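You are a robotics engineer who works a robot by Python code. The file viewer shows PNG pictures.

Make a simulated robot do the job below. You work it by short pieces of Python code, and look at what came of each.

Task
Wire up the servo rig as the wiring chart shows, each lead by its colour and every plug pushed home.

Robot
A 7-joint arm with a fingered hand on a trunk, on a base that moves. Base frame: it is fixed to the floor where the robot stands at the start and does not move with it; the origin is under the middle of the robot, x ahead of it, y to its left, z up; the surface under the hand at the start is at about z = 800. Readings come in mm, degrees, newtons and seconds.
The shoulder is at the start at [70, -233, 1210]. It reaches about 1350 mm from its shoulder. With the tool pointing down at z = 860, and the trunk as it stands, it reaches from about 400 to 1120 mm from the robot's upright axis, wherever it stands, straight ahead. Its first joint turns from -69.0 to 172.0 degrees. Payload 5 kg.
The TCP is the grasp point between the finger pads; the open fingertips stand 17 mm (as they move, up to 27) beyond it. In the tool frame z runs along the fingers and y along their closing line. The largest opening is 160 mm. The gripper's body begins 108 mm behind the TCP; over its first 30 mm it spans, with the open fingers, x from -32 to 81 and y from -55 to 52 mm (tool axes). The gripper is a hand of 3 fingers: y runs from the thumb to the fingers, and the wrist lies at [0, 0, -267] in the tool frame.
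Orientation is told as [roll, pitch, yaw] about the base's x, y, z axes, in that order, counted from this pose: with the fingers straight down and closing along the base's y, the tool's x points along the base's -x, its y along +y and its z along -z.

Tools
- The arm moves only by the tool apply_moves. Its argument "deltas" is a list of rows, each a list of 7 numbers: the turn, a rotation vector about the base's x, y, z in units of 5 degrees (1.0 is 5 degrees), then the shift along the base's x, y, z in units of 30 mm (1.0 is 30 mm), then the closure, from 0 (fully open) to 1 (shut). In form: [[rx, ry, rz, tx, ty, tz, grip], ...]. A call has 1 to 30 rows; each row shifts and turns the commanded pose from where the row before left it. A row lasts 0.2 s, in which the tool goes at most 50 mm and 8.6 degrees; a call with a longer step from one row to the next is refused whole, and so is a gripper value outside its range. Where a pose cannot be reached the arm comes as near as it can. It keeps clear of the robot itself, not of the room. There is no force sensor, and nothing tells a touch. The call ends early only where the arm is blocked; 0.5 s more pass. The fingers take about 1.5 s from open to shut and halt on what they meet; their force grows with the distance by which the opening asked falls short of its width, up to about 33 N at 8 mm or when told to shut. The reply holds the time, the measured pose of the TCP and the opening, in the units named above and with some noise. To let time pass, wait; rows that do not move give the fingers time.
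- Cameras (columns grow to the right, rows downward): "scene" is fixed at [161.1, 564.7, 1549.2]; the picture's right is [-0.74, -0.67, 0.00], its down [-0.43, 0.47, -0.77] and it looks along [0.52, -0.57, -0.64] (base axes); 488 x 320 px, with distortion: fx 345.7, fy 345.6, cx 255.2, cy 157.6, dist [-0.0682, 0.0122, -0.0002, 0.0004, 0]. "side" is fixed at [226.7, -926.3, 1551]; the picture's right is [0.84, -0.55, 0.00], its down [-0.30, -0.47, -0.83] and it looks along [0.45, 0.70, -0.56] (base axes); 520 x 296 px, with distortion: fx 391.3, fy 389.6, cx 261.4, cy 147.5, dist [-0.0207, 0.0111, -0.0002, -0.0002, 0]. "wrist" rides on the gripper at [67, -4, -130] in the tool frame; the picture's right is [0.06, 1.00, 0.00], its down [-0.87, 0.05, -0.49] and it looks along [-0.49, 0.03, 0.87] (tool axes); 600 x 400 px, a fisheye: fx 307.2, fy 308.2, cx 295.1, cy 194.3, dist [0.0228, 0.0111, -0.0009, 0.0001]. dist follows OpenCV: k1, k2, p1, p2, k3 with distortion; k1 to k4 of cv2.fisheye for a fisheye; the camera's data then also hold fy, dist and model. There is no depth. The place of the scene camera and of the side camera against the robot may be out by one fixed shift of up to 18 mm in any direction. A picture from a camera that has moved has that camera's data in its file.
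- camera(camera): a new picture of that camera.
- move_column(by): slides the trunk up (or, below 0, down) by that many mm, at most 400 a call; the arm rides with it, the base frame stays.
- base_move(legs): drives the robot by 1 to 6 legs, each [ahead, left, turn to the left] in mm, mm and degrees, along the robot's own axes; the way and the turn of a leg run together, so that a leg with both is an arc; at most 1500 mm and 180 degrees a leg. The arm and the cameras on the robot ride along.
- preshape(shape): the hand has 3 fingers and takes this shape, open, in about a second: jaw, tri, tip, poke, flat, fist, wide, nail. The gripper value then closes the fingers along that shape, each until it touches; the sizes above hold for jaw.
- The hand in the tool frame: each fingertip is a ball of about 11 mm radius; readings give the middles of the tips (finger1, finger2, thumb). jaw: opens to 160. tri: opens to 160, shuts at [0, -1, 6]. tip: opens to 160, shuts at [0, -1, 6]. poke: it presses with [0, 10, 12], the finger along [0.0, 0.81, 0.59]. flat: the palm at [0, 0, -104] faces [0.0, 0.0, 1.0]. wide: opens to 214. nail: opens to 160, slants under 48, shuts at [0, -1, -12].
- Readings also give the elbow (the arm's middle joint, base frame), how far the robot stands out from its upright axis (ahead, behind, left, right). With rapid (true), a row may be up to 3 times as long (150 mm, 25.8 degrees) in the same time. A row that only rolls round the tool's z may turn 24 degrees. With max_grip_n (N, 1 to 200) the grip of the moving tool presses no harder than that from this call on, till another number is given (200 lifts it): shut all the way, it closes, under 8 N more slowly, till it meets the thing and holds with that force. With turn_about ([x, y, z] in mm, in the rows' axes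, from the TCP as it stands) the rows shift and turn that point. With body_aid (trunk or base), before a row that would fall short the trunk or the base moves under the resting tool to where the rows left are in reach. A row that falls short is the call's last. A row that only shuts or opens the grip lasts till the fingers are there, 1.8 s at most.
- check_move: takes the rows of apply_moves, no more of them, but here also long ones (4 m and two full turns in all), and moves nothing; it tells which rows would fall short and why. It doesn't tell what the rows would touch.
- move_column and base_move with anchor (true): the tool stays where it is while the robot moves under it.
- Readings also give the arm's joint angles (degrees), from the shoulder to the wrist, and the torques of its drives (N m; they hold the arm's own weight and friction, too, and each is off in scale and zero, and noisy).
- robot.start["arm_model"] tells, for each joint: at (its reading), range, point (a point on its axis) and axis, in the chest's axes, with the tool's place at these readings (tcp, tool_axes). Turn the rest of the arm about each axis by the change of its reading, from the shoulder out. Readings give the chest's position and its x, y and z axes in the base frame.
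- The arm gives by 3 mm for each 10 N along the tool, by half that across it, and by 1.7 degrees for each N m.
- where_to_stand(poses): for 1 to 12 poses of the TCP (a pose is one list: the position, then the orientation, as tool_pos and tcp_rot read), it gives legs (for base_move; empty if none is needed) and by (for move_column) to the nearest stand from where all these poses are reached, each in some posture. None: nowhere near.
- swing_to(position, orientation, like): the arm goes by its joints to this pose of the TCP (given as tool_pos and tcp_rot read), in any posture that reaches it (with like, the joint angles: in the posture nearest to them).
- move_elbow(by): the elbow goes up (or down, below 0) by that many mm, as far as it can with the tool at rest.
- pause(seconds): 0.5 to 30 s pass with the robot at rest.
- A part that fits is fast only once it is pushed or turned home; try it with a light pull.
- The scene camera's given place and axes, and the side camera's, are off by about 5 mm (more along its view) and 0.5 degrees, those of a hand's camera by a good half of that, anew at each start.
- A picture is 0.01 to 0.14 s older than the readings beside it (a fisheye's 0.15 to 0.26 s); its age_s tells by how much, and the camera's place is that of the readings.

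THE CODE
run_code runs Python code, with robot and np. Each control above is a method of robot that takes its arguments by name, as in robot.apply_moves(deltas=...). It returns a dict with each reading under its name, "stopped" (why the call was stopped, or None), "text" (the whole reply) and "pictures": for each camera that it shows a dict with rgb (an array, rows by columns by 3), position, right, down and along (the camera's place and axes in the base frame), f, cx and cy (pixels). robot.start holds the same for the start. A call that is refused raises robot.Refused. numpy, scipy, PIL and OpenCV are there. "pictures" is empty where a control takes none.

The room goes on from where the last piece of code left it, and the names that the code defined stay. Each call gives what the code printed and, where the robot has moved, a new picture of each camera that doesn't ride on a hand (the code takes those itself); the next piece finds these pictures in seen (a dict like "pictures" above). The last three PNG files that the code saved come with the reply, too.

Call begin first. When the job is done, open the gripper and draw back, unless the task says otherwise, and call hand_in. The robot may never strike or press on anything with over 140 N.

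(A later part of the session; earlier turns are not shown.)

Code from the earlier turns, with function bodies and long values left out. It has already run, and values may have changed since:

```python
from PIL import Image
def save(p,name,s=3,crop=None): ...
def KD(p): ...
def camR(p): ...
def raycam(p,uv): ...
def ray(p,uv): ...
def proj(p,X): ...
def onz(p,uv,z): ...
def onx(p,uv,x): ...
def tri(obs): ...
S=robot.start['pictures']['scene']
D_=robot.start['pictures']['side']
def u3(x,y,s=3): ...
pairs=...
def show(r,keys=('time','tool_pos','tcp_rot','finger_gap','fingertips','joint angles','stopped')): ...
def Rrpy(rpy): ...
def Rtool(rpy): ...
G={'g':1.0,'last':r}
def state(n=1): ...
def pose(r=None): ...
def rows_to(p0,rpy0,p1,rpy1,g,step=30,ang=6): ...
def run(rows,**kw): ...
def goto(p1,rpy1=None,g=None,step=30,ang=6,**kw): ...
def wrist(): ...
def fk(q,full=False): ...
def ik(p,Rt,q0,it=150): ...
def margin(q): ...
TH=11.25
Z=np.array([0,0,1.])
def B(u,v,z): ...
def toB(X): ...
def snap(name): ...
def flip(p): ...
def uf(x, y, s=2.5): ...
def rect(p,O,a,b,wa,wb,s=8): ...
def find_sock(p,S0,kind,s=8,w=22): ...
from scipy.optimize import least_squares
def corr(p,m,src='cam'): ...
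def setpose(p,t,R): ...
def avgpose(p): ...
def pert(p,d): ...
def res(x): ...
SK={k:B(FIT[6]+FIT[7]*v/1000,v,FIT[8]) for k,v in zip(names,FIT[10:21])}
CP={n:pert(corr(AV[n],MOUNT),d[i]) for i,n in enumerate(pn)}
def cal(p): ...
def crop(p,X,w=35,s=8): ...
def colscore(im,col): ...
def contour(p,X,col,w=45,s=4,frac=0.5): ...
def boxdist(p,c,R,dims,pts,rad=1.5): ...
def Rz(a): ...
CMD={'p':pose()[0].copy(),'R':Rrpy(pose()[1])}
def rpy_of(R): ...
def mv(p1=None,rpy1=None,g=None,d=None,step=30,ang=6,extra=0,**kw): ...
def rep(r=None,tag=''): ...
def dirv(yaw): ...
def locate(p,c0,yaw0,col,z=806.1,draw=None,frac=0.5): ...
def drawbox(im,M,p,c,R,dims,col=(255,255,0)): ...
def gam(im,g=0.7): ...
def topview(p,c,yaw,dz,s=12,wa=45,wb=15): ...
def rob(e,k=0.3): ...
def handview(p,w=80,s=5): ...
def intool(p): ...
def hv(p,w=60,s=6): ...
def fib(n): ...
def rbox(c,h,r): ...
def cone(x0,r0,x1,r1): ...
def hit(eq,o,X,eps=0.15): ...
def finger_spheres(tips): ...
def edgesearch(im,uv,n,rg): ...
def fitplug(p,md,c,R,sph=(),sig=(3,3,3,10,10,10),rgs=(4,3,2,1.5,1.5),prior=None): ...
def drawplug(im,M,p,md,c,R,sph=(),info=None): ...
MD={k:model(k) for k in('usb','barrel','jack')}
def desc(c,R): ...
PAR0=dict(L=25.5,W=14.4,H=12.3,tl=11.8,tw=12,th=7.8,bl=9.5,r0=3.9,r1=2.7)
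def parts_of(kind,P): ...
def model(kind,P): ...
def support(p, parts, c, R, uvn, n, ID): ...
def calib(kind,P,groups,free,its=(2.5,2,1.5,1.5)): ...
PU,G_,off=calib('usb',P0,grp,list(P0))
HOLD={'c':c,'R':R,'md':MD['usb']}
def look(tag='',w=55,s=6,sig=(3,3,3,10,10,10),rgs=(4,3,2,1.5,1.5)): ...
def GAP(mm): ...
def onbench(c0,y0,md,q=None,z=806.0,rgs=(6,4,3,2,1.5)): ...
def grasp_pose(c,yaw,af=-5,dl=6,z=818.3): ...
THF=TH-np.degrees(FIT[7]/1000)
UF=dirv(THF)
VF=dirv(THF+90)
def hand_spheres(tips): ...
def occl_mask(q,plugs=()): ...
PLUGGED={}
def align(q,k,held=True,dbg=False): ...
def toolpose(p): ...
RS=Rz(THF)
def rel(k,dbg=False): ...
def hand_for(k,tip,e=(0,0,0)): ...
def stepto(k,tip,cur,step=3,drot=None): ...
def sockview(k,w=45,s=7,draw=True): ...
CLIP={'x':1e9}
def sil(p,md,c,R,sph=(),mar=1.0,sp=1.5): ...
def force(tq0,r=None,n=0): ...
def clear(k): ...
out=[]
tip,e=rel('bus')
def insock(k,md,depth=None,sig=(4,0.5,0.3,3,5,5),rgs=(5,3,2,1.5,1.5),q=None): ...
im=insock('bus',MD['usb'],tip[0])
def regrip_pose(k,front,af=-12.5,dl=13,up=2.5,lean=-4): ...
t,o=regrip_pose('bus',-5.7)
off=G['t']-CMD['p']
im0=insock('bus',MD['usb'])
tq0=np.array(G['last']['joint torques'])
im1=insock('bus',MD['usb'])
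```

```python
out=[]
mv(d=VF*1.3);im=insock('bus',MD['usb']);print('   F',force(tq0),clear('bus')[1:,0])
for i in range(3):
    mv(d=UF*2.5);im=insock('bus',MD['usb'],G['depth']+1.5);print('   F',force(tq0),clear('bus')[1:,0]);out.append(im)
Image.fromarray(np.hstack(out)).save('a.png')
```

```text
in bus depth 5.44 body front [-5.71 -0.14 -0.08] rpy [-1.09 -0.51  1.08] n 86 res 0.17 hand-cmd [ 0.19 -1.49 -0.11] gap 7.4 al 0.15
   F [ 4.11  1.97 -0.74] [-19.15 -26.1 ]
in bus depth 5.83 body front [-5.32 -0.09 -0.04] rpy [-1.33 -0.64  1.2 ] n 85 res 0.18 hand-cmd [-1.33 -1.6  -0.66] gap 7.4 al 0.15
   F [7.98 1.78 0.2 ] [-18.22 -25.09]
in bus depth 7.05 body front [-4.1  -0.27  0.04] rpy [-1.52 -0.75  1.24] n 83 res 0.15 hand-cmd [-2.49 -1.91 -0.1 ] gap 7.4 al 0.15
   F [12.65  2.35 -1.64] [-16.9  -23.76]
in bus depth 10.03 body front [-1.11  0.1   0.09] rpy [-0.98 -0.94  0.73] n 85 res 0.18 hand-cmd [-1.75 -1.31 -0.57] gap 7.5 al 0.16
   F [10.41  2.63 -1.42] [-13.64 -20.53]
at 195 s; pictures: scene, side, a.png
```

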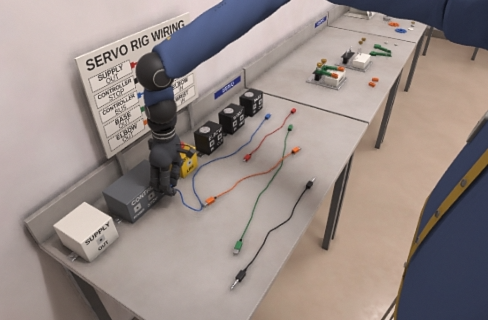

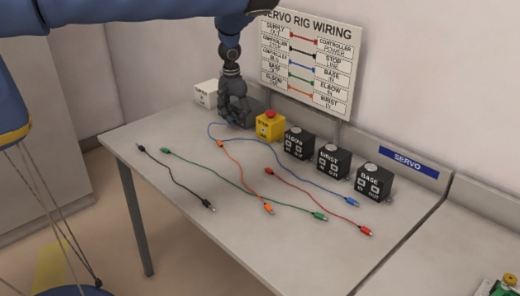

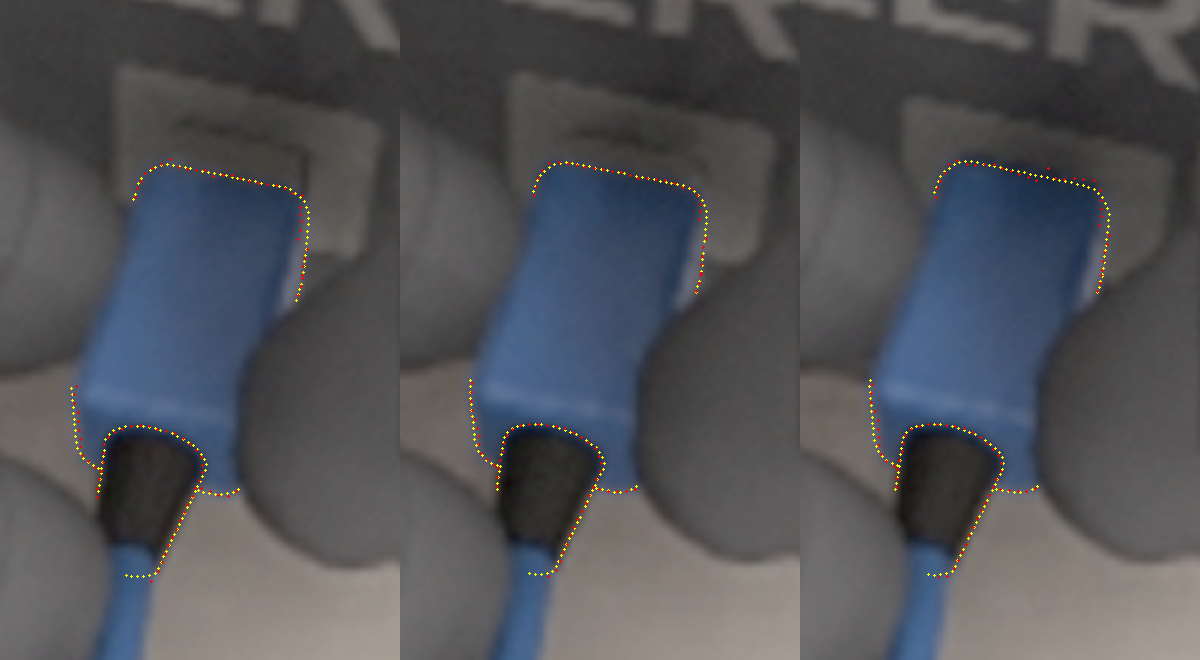

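```python
out=[]
for i in range(3):
    mv(d=UF*2.0);im=insock('bus',MD['usb'],G['depth']+0.5);F=force(tq0);print('   F',F,clear('bus')[1:,0]);out.append(im)
    if F[0]>20: break
Image.fromarray(np.hstack(out)).save('a.png')
```

```text
in bus depth 11.27 body front [0.12 0.12 0.01] rpy [-0.11 -0.66  0.46] n 84 res 0.18 hand-cmd [-2.53 -1.26 -0.34] gap 7.5 al 0.17
   F [12.82  2.08 -1.5 ] [-12.42 -19.32]
in bus depth 11.47 body front [ 0.33  0.25 -0.08] rpy [-0.48 -0.19  0.12] n 83 res 0.17 hand-cmd [-3.61 -1.03 -0.24] gap 7.6 al 0.16
   F [15.23  2.32 -1.93] [-11.54 -18.38]
in bus depth 11.30 body front [0.15 0.03 0.1 ] rpy [-1.02 -0.7  -0.16] n 75 res 0.17 hand-cmd [-3.47 -1.15 -0.17] gap 7.6 al 0.17
   F [16.94  2.28 -1.23] [ -9.39 -16.24]
at 198 s; pictures: scene, side, a.png
```

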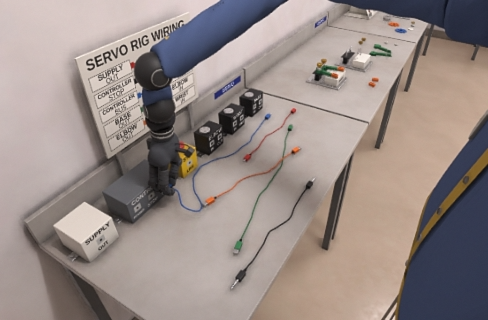

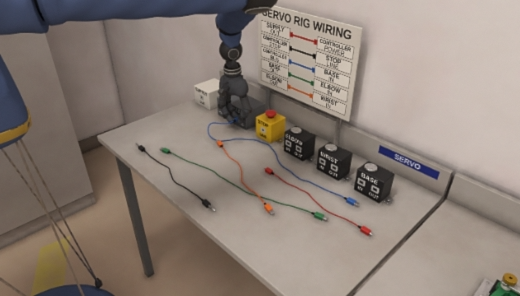

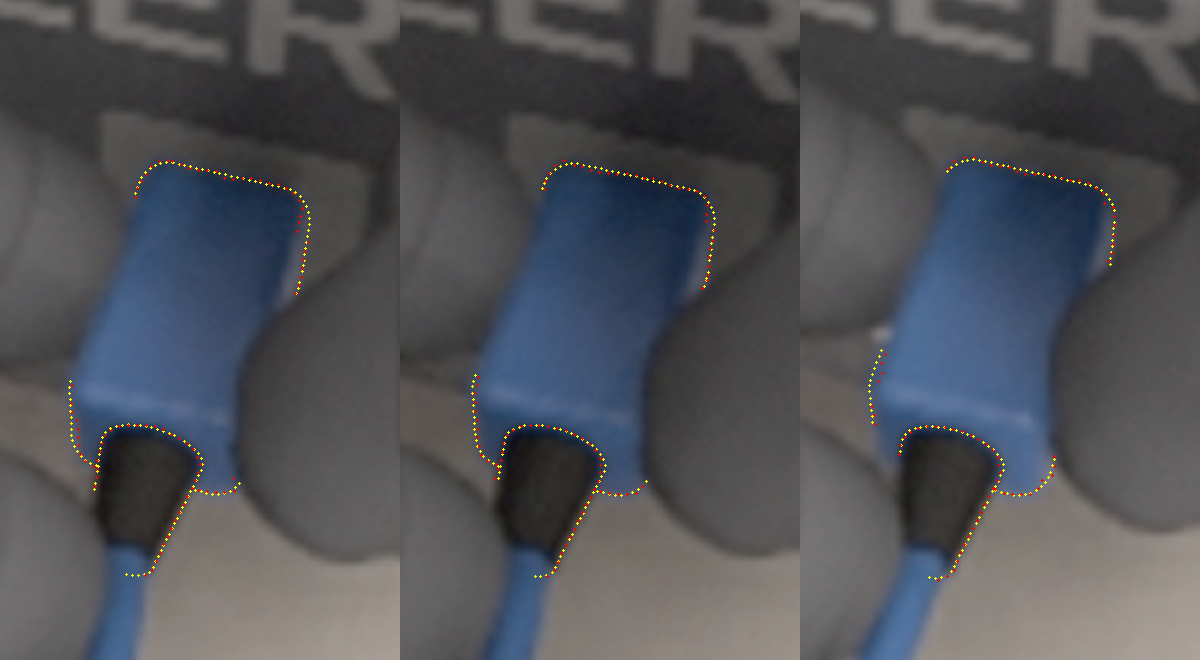

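```python
out=[]
mv(d=-UF*5.5);im=insock('bus',MD['usb']);print('   F',force(tq0));out.append(im)
mv(g=GAP(24));im=insock('bus',MD['usb']);print('   F',force(tq0));out.append(im)
mv(d=-UF*8+Z*30,step=10);im=insock('bus',MD['usb']);out.append(im)
PLUGGED['bus']=MD['usb']
Image.fromarray(np.hstack(out)).save('a.png')
r=mv(B(770,-100,940),[0,0,TH],0.0);save(flip(snap('t')),'b.png',2.5)
```

```text
in bus depth 11.39 body front [0.24 0.07 0.06] rpy [-0.75 -0.73 -0.1 ] n 76 res 0.16 hand-cmd [ 1.13 -1.06  0.13] gap 7.5 al 0.17
   F [2.45 1.88 0.22]
in bus depth 11.51 body front [ 0.36  0.18 -0.06] rpy [ 0.71 -0.07 -0.23] n 136 res 0.18 hand-cmd [ 1.67 -0.78  0.03] gap 26.0 al 0.18
   F [ 0.79  0.21 -0.27]
in bus depth 11.50 body front [0.35 0.07 0.13] rpy [ 0.76 -0.71 -0.4 ] n 116 res 0.17 hand-cmd [ 1.39 -0.72 -0.84] gap 26.0 al 0.17
at 204 s; pictures: scene, side, a.png, b.png
```

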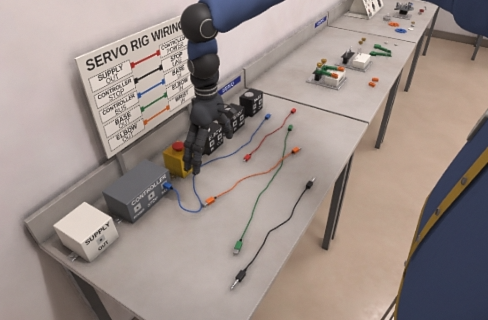

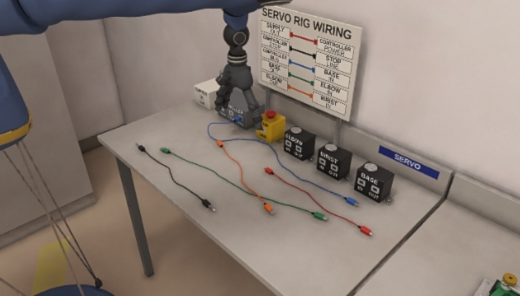

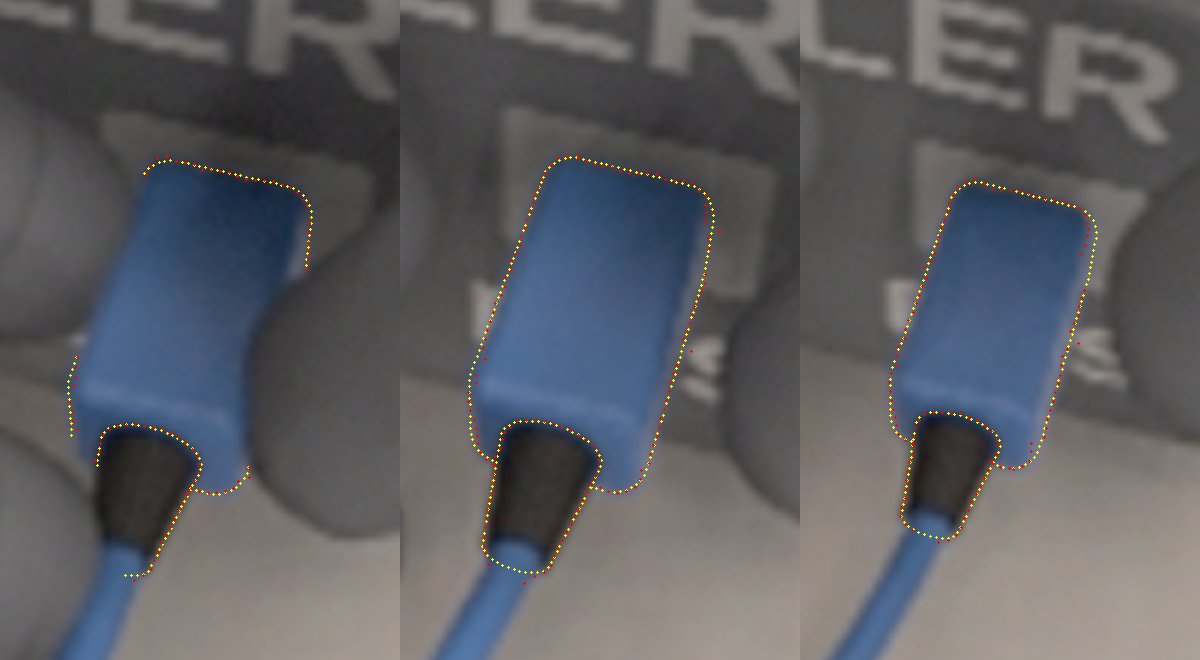

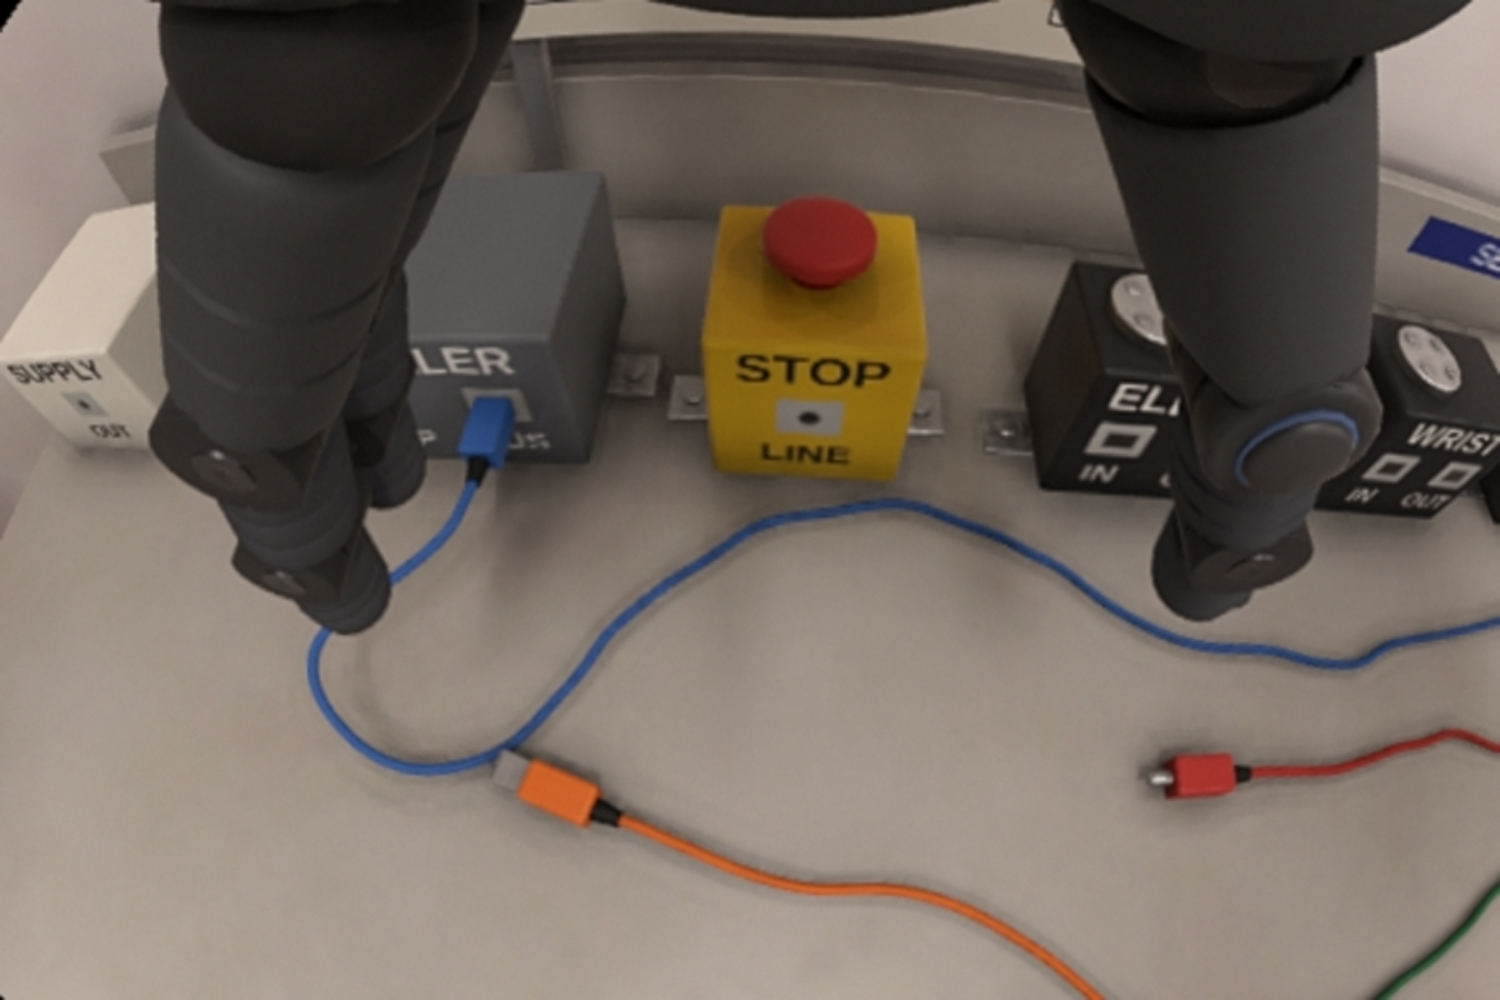

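```python
def hand_on(c,yaw,fwd=5.0,left=0.5,dl=11,z=818.3):
    h=yaw+dl;p=np.array(c)-fwd*dirv(h)-left*dirv(h+90);p[2]=z;return p,[0,0,h]
c0=B(748.6,-262.5,806);y0=100.9
gp,go=hand_on(c0,y0)
mv(gp+[0,0,70],go,GAP(30),ang=8);mv(gp+[0,0,25],go);ph=cal(snap('t'))
P0=dict(PU,tl=9.3,tw=5.5)
grp=[(c0,y0,[CP[n] for n in ['v5','v6','v4','W2']]+[ph])]
PB,G_,off=calib('barrel',P0,grp,['L','W','H','tl','tw','bl'])
MD['barrel']=model('barrel',PB);out=[]
for i,q in enumerate(grp[0][2]):
    c=G_[0][:3]+off[i];im,M=crop(q,c,45,3);im=gam(im);drawplug(im,M,q,MD['barrel'],c,Rz(G_[0][3]));out.append(im[::-1,::-1])
Image.fromarray(np.hstack(out)).save('a.png');save(gam(flip(ph)[100:320,170:450]),'b.png',4)
```

```text
{'L': 25.95, 'W': 14.88, 'H': 13.49, 'tl': 7.81, 'tw': 5.62, 'th': 7.95, 'bl': 9.75, 'r0': 4.31, 'r1': 2.77, 'rr': 2.82} [(array([ 748.8 , -262.49,  806.24]), np.float64(100.9))] 0.1565249557107451
[[-0.32 -0.03 -0.09  0.04  0.4 ]
 [-0.09  0.03 -0.06  0.03  0.09]
 [-0.05 -0.01  0.02  0.03 -0.  ]]
at 208 s; pictures: scene, side, a.png, b.png
```

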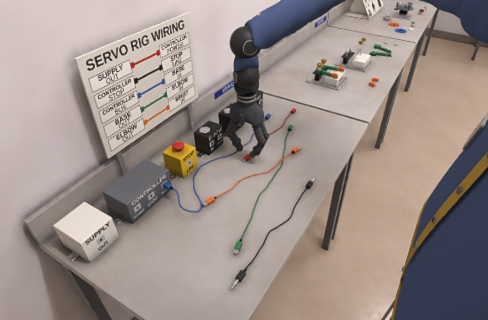

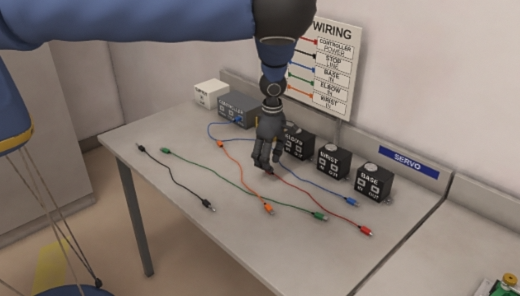

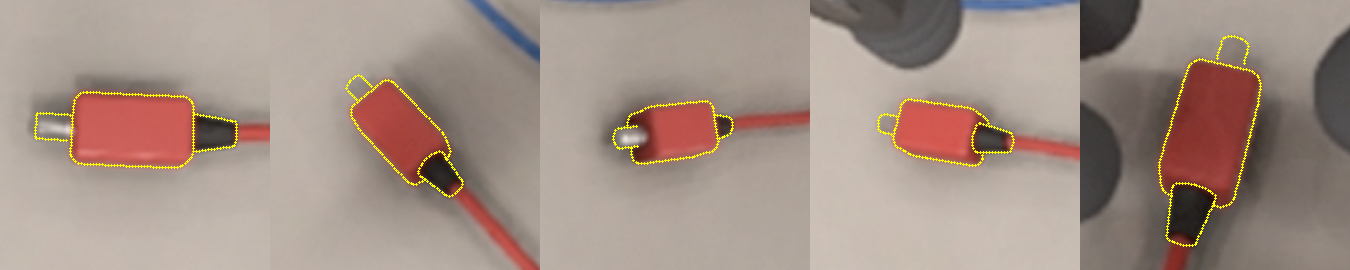

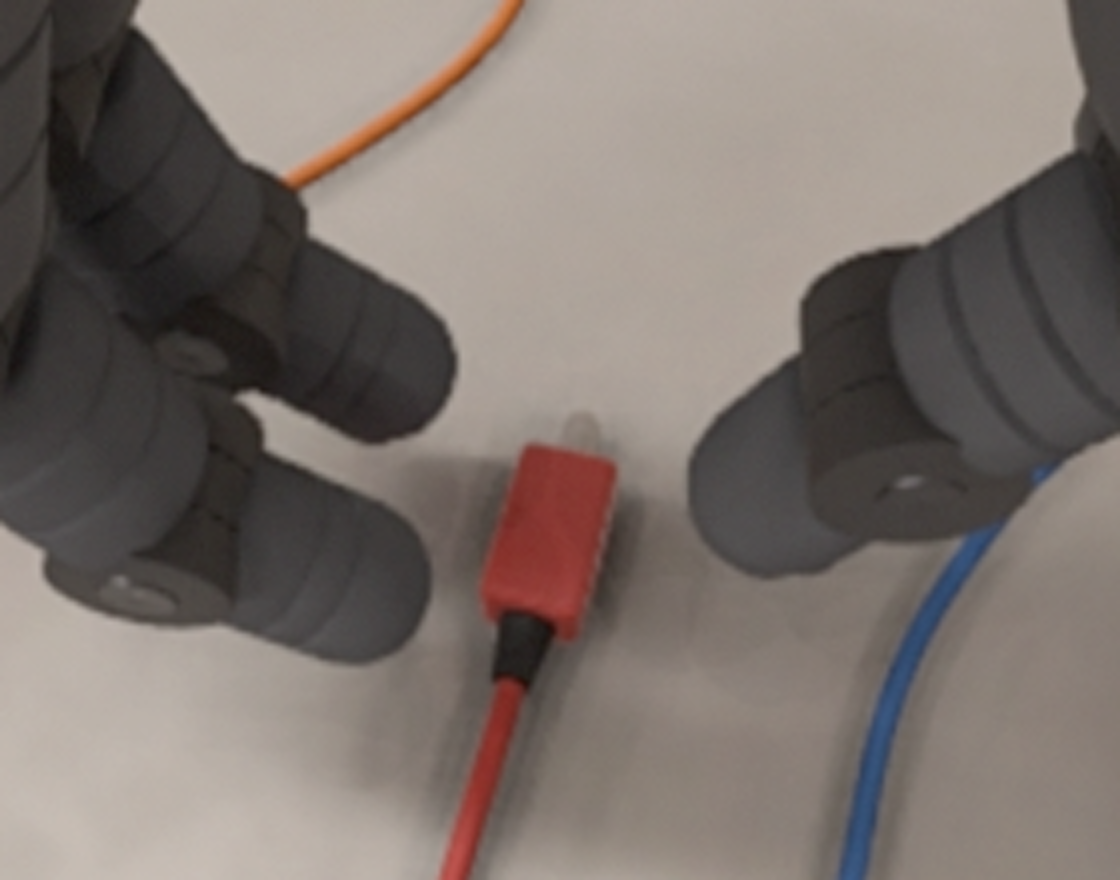

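```python
def capsule(x0,r,x1):
    d=fib(160);d=d[d[:,0]>0];return np.vstack([cone(x0,r,x1-r,r),np.array([x1-r,0,0])+r*d])
def parts_of(kind,P):
    L,W,H,tl,tw,th,bl,r0,r1=[P[k] for k in PAR0]
    ps=[rbox([0,0,0],[L/2,W/2,H/2],P.get('rr',1.5)),cone(-L/2,r0,-L/2-bl,r1)]
    ps.append(rbox([L/2+tl/2,0,0],[tl/2,tw/2,th/2],0.3) if kind=='usb' else capsule(L/2,tw/2,L/2+tl))
    return ps
PB,G_,off=calib('barrel',dict(PB,tl=9),grp,['L','W','H','tl','tw','bl']);MD['barrel']=model('barrel',PB)
def pick(c,y,md,fwd=5.0,left=0.5,dl=11,N=6,gap=28,hover=True,z=818.6,lift=30,zc=806.0):
    out=[];CLIP['x']=1e9
    gp,go=hand_on(c,y,fwd,left,dl,z)
    if hover: mv(gp+[0,0,25],go,GAP(gap),ang=8)
    for h in (4,0):
        c,y,im=onbench(c,y,md,z=zc);t,Rt=toolpose(cal(G['q']));off=t-CMD['p']
        gp,go=hand_on(c,y,fwd,left,dl,z);mv(gp+[0,0,h]-off,go,GAP(gap),step=6)
    c,y,im=onbench(c,y,md,z=zc);out.append(im);t,Rt=toolpose(cal(G['q']))
    HOLD.update(c=Rt.T@(c-t),R=Rt.T@Rz(y),md=md);print('before closing',*desc(HOLD['c'],HOLD['R']),'z',t[2].round(1))
    mv(g=1.0,max_grip_n=N);robot.pause(seconds=1);out.append(look('closed',sig=(3,3,0.3,2,2,10)))
    if lift:
        mv(d=[0,0,8],step=4);mv(d=[0,0,lift-8],step=7);robot.pause(seconds=1);out.append(look('lifted',sig=(2,2,0.7,8,8,8)))
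    return out
out=pick(G_[0][:3],G_[0][3],MD['barrel'],fwd=3.0,dl=7,hover=False)
Image.fromarray(np.hstack(out)).save('a.png')
```

```text
{'L': 25.95, 'W': 14.87, 'H': 13.56, 'tl': 9.48, 'tw': 5.64, 'th': 7.95, 'bl': 9.76, 'r0': 4.31, 'r1': 2.77, 'rr': 2.82} [(array([ 748.8 , -262.48,  806.21]), np.float64(100.9))] 0.15464794797177342
[[-0.33 -0.02 -0.09  0.04  0.39]
 [-0.06  0.02 -0.07  0.03  0.08]
 [-0.02 -0.02  0.03  0.02 -0.02]]
bench plug [ 749.32 -262.26  806.04] [ -0.66   0.06 100.57] n 136 res 0.2
bench plug [ 749.68 -262.7   806.11] [ -1.07  -0.16 100.63] n 149 res 0.25
bench plug [ 749.26 -262.39  806.14] [ -1.06  -0.35 100.63] n 154 res 0.25
before closing fwd,left,up [  2.49   0.01 -12.89] rpy [-0.04  0.32 -7.08] z 819.0
closed t 214.0 fwd,left,up [  2.66   0.49 -12.65] rpy [-3.67 -0.06 -8.81] n 81 res 0.19 gap 9.3 [[15.4, 15.4, 5.8], [-14.9, 14.4, 6.3], [0.0, -15.4, 4.0]]
lifted t 217.4 fwd,left,up [  2.54   0.42 -12.59] rpy [ 1.55  0.1  -8.87] n 92 res 0.15 gap 8.3 [[15.3, 16.3, 7.5], [-15.0, 14.8, 6.9], [0.6, -17.1, 5.4]]
at 217 s; pictures: scene, side, a.png
```

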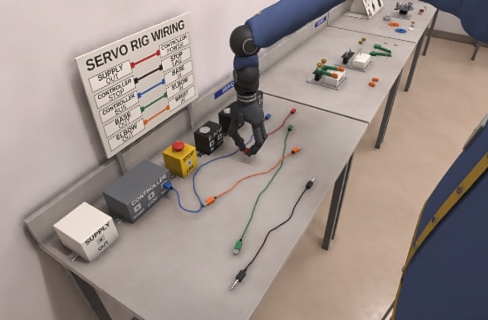

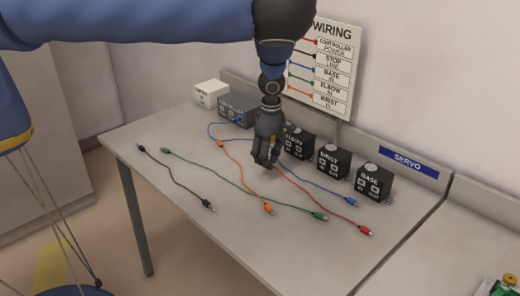

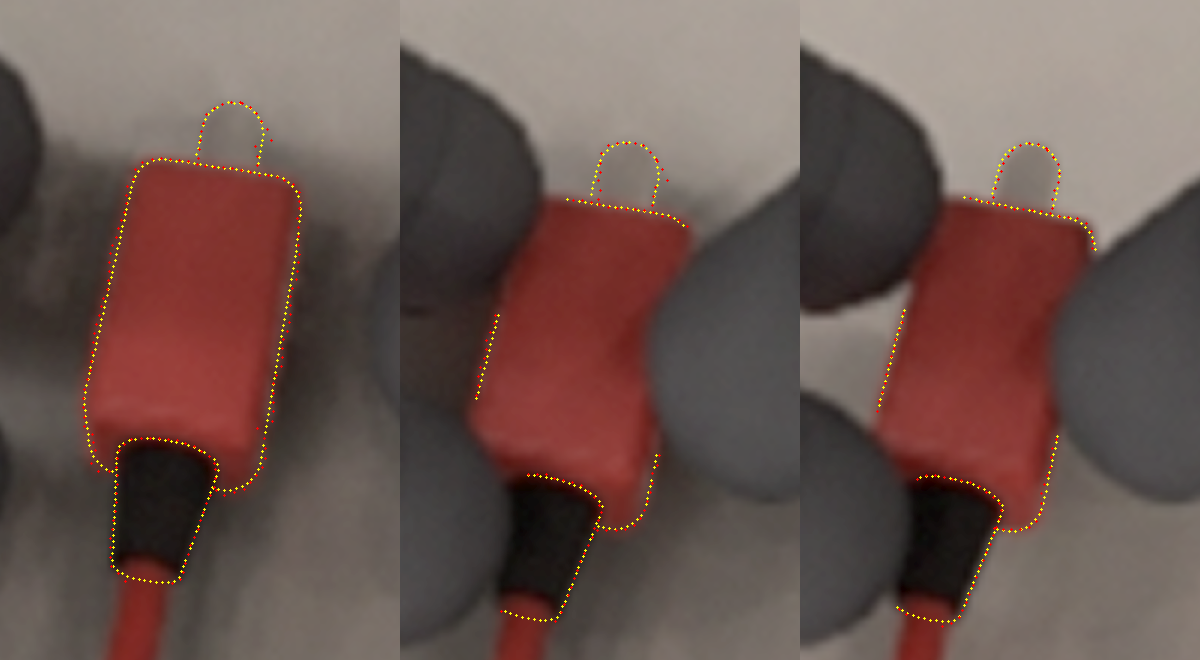

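```python
def chk(pts):
    p0=CMD['p'];r0=rpy_of(CMD['R']);rows=[]
    for p1,o in pts:
        rows+=rows_to(p0,r0,p1,o,G['g'],150,30);p0=np.array(p1);r0=o
    t=robot.check_move(deltas=[[float(x) for x in q] for q in rows])['text'];print(t.split('\n')[0]);return t.startswith('every')
path=[(B(752,-290,950),[0,0,108]),(B(755,-400,1080),[0,0,108]),(B(755,-520,1160),[0,0,108]),(B(755,-520,1215),[0,0,108]),(B(680,210,1215),[0,0,60])]
if chk(path):
    out=[]
    for p_,o in path[:4]:
        mv(p_,o,step=15);out.append(look(sig=(2,2,0.7,8,8,8)))
    Image.fromarray(np.hstack(out)).save('a.png')
```

```text
every row is in reach
 t 219.8 fwd,left,up [  2.58   0.37 -12.53] rpy [ 0.74 -0.04 -9.07] n 92 res 0.13 gap 8.3 [[15.3, 16.3, 7.5], [-15.0, 14.8, 6.9], [0.6, -17.1, 5.4]]
 t 223.1 fwd,left,up [  2.61   0.37 -12.47] rpy [ 0.94  0.34 -9.1 ] n 92 res 0.13 gap 8.3 [[15.3, 16.3, 7.5], [-15.0, 14.8, 6.9], [0.6, -17.1, 5.4]]
 t 226.4 fwd,left,up [  2.62   0.37 -12.41] rpy [ 1.13 -0.2  -9.25] n 92 res 0.15 gap 8.3 [[15.3, 16.3, 7.5], [-15.0, 14.8, 6.9], [0.6, -17.1, 5.4]]
 t 228.5 fwd,left,up [  2.67   0.39 -12.37] rpy [ 1.08 -0.51 -9.28] n 92 res 0.17 gap 8.3 [[15.3, 16.3, 7.5], [-15.0, 14.8, 6.9], [0.6, -17.1, 5.4]]
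at 229 s; pictures: scene, side, a.png
```

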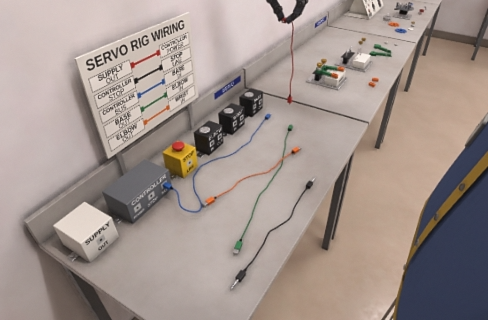

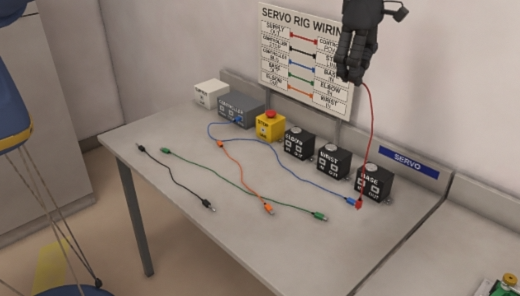

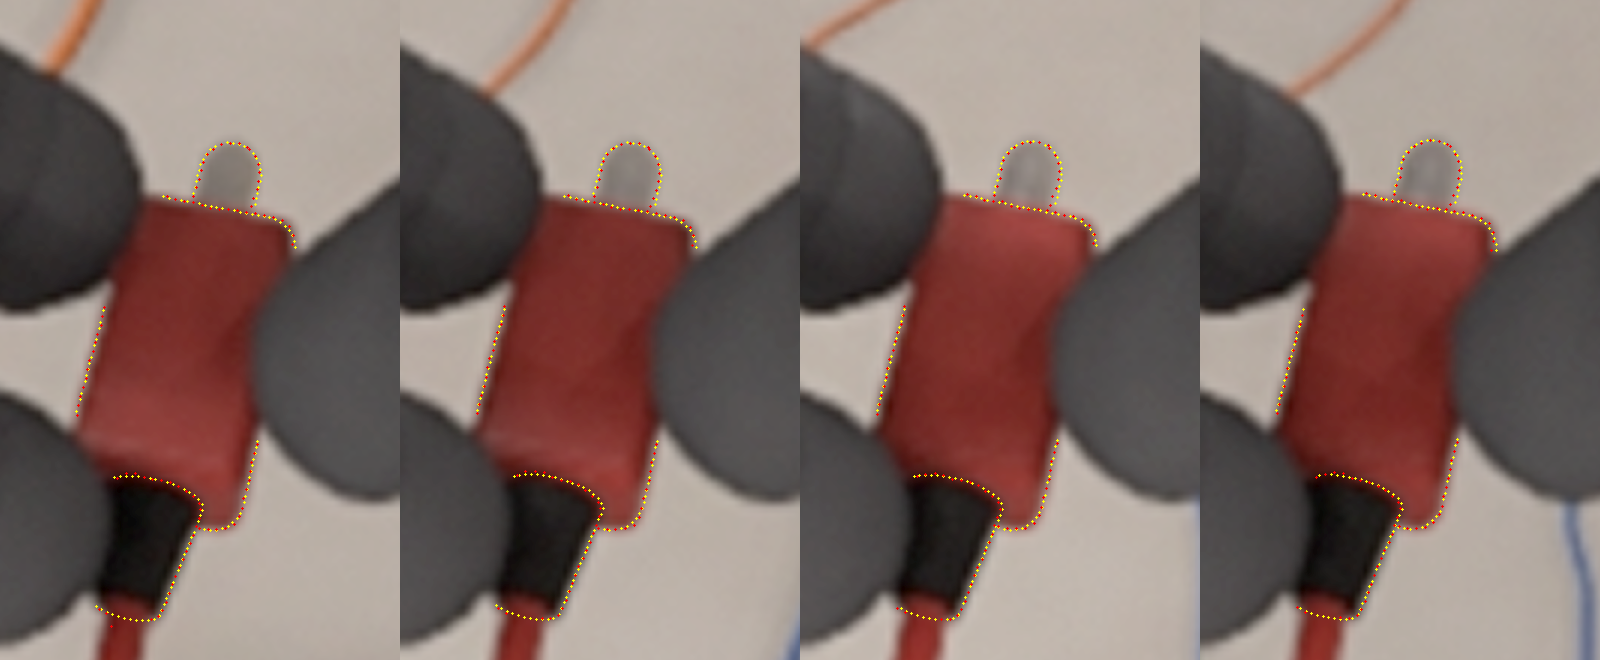

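```python
known={k:SK[k] for k in SK}
known.update(blueL=B(786,249.6,806),blueR=B(816,-532,806),redL=B(748.8,-262.5,806))
FIX={}
for ci,(nm,cam) in enumerate([('scene',S),('side',D_)]):
    ks=[k for k in pairs if k in known];uv=np.array([u3(*pairs[k][ci]) for k in ks]);Xs=np.array([known[k] for k in ks])
    s=least_squares(lambda x:np.r_[(proj(pert(cam,x),Xs)-uv).ravel()/0.4,x[:3]/12,x[3:]/0.5],np.zeros(6));FIX[nm]=pert(cam,s.x);print(nm,s.x,np.abs(s.fun[:-6]).max()*0.4)
def fixed(nm):
    q=dict(FIX[nm]);q['rgb']=robot.camera(camera=nm)['pictures'][nm]['rgb'];return q
print('hanging',toB(tri([(FIX['scene'],(290,99.5)),(FIX['side'],(358.5,204))])[0]))
for k in ['greenL','greenR','orL','orR','blkL','blkR']:
    print(k,toB(tri([(FIX['scene'],u3(*pairs[k][0])),(FIX['side'],u3(*pairs[k][1]))])[0]))
mv(B(720,-450,1215),[0,0,100],step=10)
mv(B(680,200,1215),[0,0,TH+9],step=15);robot.pause(seconds=2)
save(fixed('scene'),'a.png',2.5);save(fixed('side'),'b.png',2.5)
```

```text
scene [-13.16  -7.65   5.59  -0.42  -0.31  -0.24] 0.7741405956959682
side [-2.42 -6.61  1.79  0.22 -0.3   0.26] 0.4317600051672059
hanging [ 748.94 -588.97  874.13]
greenL [574.77  62.9  808.67]
greenR [ 701.62 -504.13  807.15]
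orL [736.02 -30.81 809.18]
orR [ 622.45 -385.53  807.26]
blkL [523.63 133.14 807.63]
blkR [ 510.21 -248.33  808.46]
at 246 s; pictures: scene, side, a.png, b.png
```

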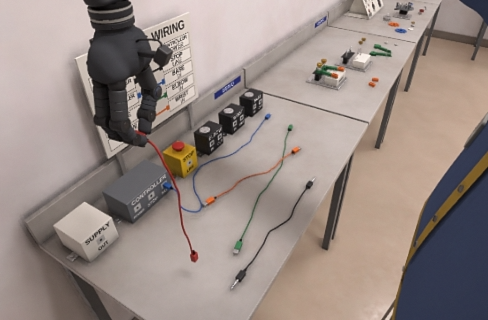

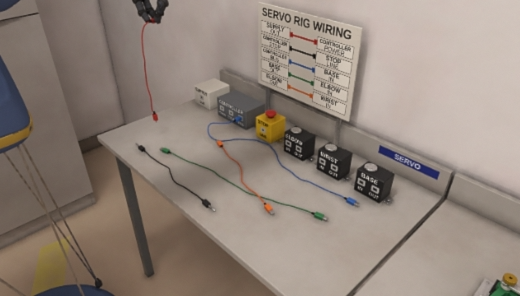

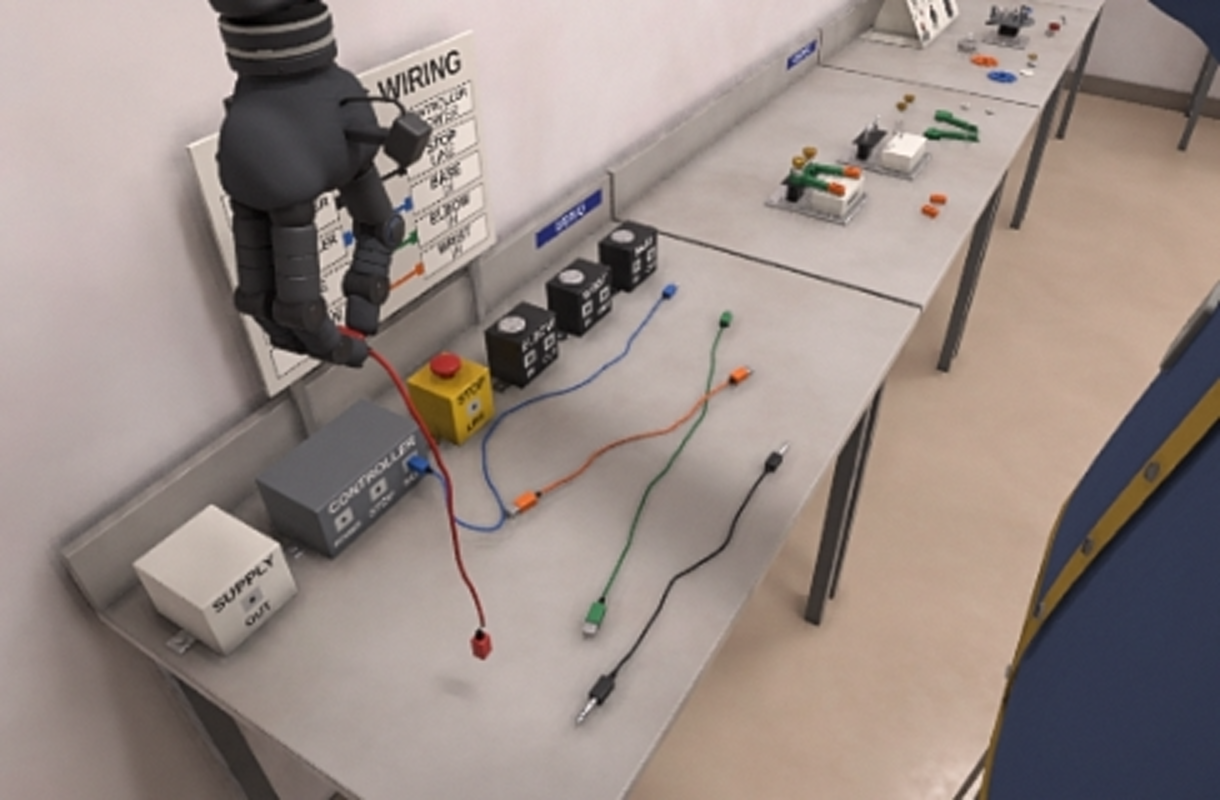

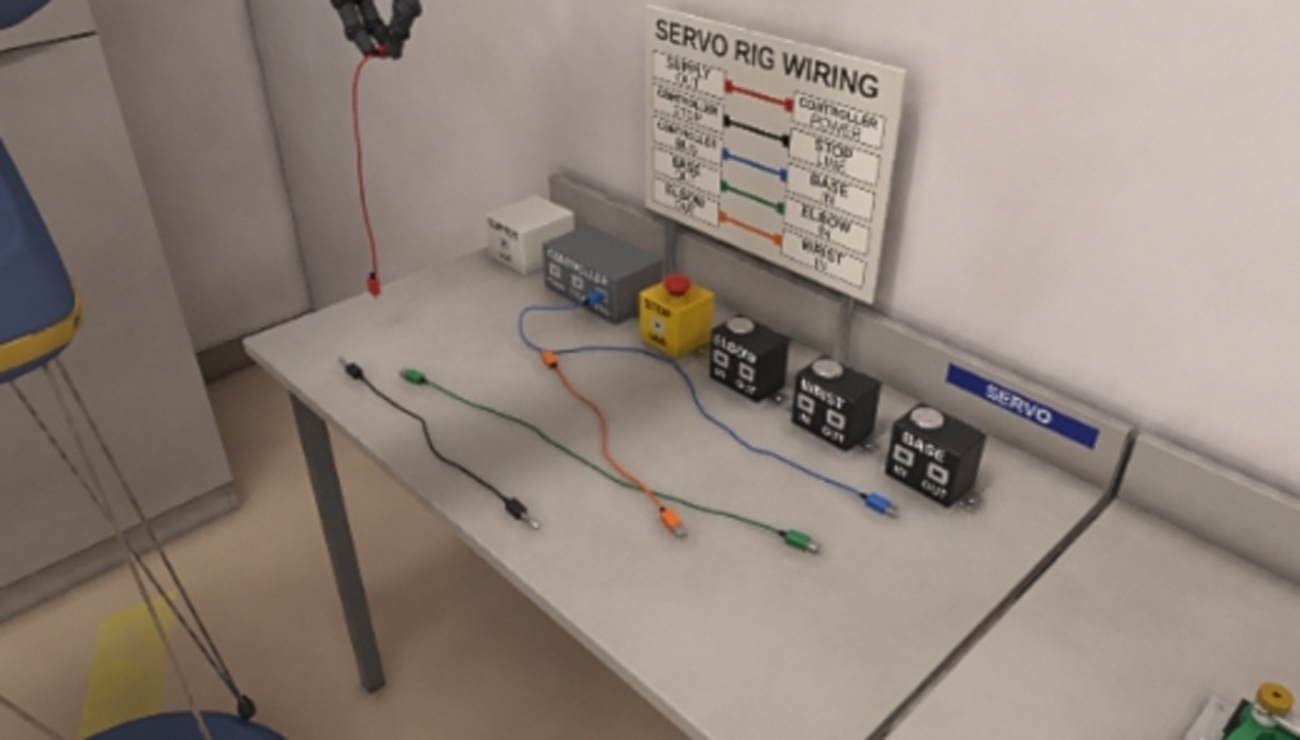

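```python
o=[0,0,TH+9]
path=[(B(840,155,1215),o),(B(840,155,1170),o),(B(825,155,1150),o),(B(790,155,1120),o),(B(715,155,1050),o),(B(680,200,985),o),(B(695,250,920),o),(B(770,250,860),o)]
if chk(path):
    mv(*path[0],step=10);robot.pause(seconds=2)
    for p_,o_ in path[1:5]: mv(p_,o_,step=8)
    save(fixed('scene'),'a.png',3,(40,120,300,320))
    for p_,o_ in path[5:]: mv(p_,o_,step=10)
    look(sig=(2,2,0.7,8,8,8));save(flip(G['q']),'b.png',2)
```

```text
every row is in reach
 t 273.2 fwd,left,up [  3.1    0.72 -11.99] rpy [  0.63  -0.42 -10.83] n 87 res 0.17 gap 9.5 [[14.9, 16.1, 5.6], [-15.3, 16.4, 6.0], [-0.1, -16.8, 4.7]]
at 273 s; pictures: scene, side, a.png, b.png
```

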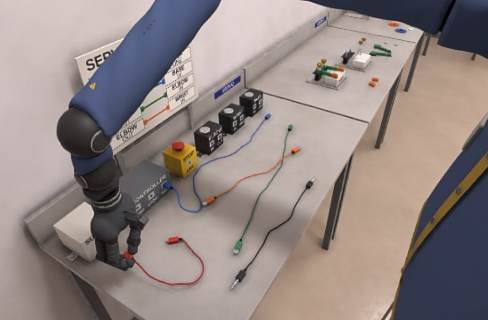

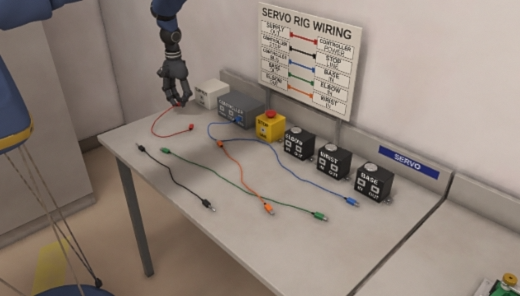

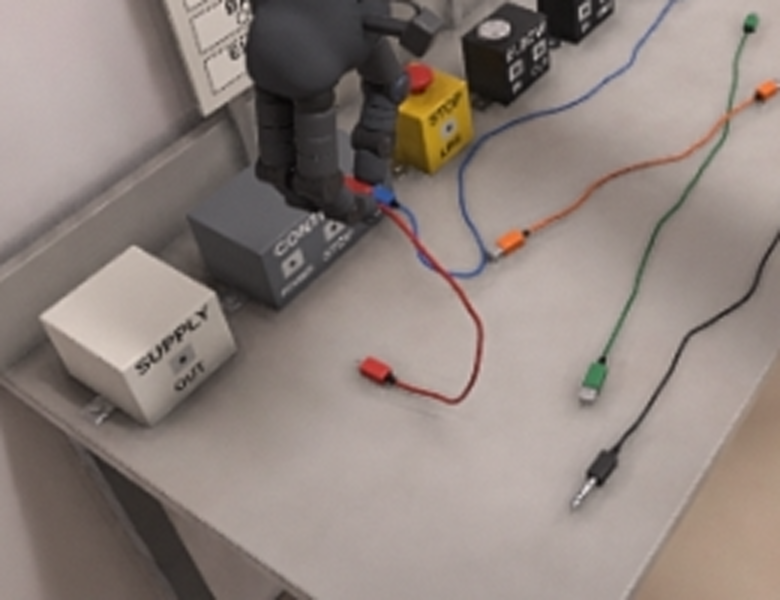

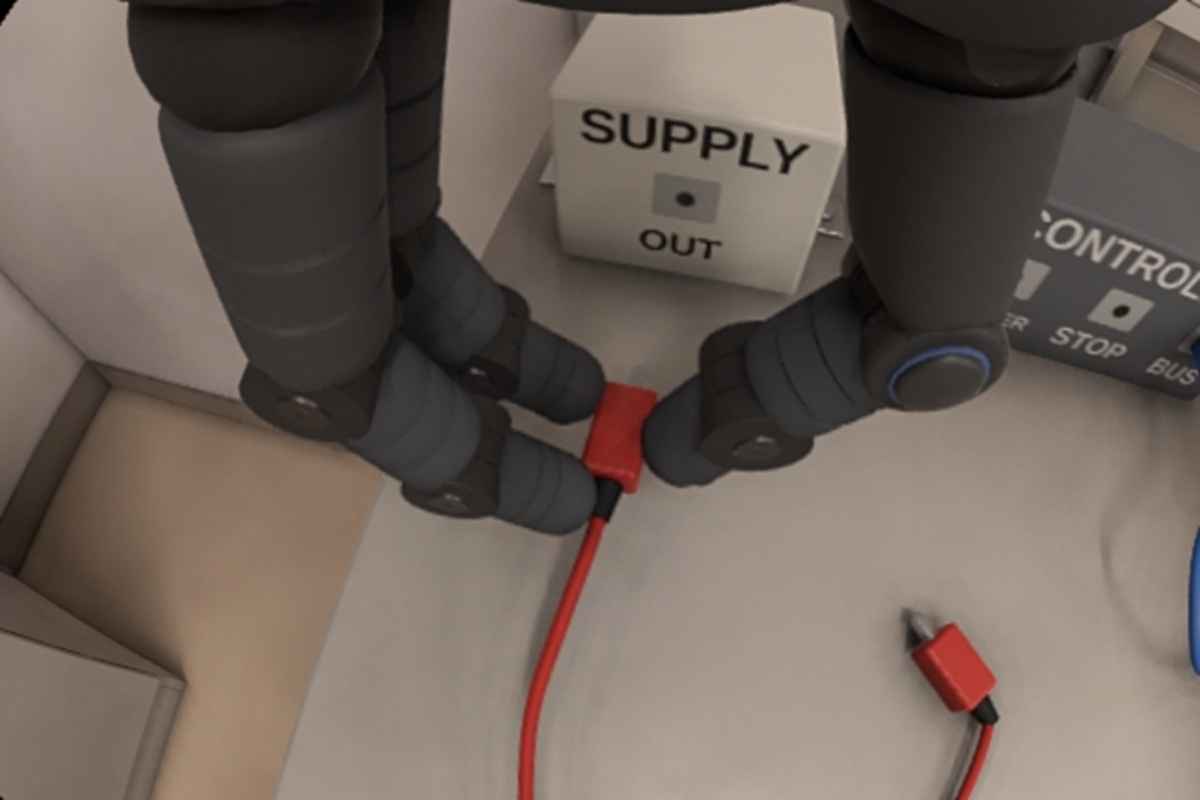

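```python
def putdown(p,o=None,gap=28):
    mv(np.r_[p[:2],828],o,step=10);mv(np.r_[p[:2],819.3],o,step=3);mv(g=GAP(gap))
    q=snap('t');t,Rt=toolpose(cal(q));cw=t+Rt@HOLD['c'];yw=rpy_of(Rt@HOLD['R'])[2]
    c,y,im=onbench(cw,yw,HOLD['md'],q);mv(d=[0,0,4]);return c,y,im
c,y,im=putdown(B(785,250,0))
out=[im]+pick(c,y,MD['barrel'],fwd=6.8,dl=12,hover=False,lift=35)
Image.fromarray(np.hstack(out)).save('a.png')
```

```text
bench plug [786.38 252.03 805.97] [0.47 0.05 3.19] n 151 res 0.19
bench plug [786.06 252.57 805.96] [ 0.58 -0.02  3.34] n 145 res 0.18
bench plug [785.76 252.04 805.97] [0.74 0.15 3.23] n 147 res 0.2
bench plug [786.01 252.66 805.99] [0.64 0.1  3.14] n 145 res 0.22
before closing fwd,left,up [  6.99   0.63 -12.84] rpy [ -0.13   0.19 -11.85] z 818.8
closed t 283.5 fwd,left,up [  7.08  -0.57 -12.77] rpy [-1.84  0.39 -9.87] n 80 res 0.15 gap 7.1 [[15.1, 13.0, 6.2], [-15.1, 15.2, 6.7], [-0.6, -16.0, 5.3]]
lifted t 287.7 fwd,left,up [  7.7   -0.72 -12.48] rpy [ -7.37  -8.39 -12.85] n 68 res 0.11 gap 7.0 [[14.4, 11.5, 5.0], [-15.1, 15.2, 6.7], [-0.6, -16.0, 5.3]]
at 288 s; pictures: scene, side, a.png
```

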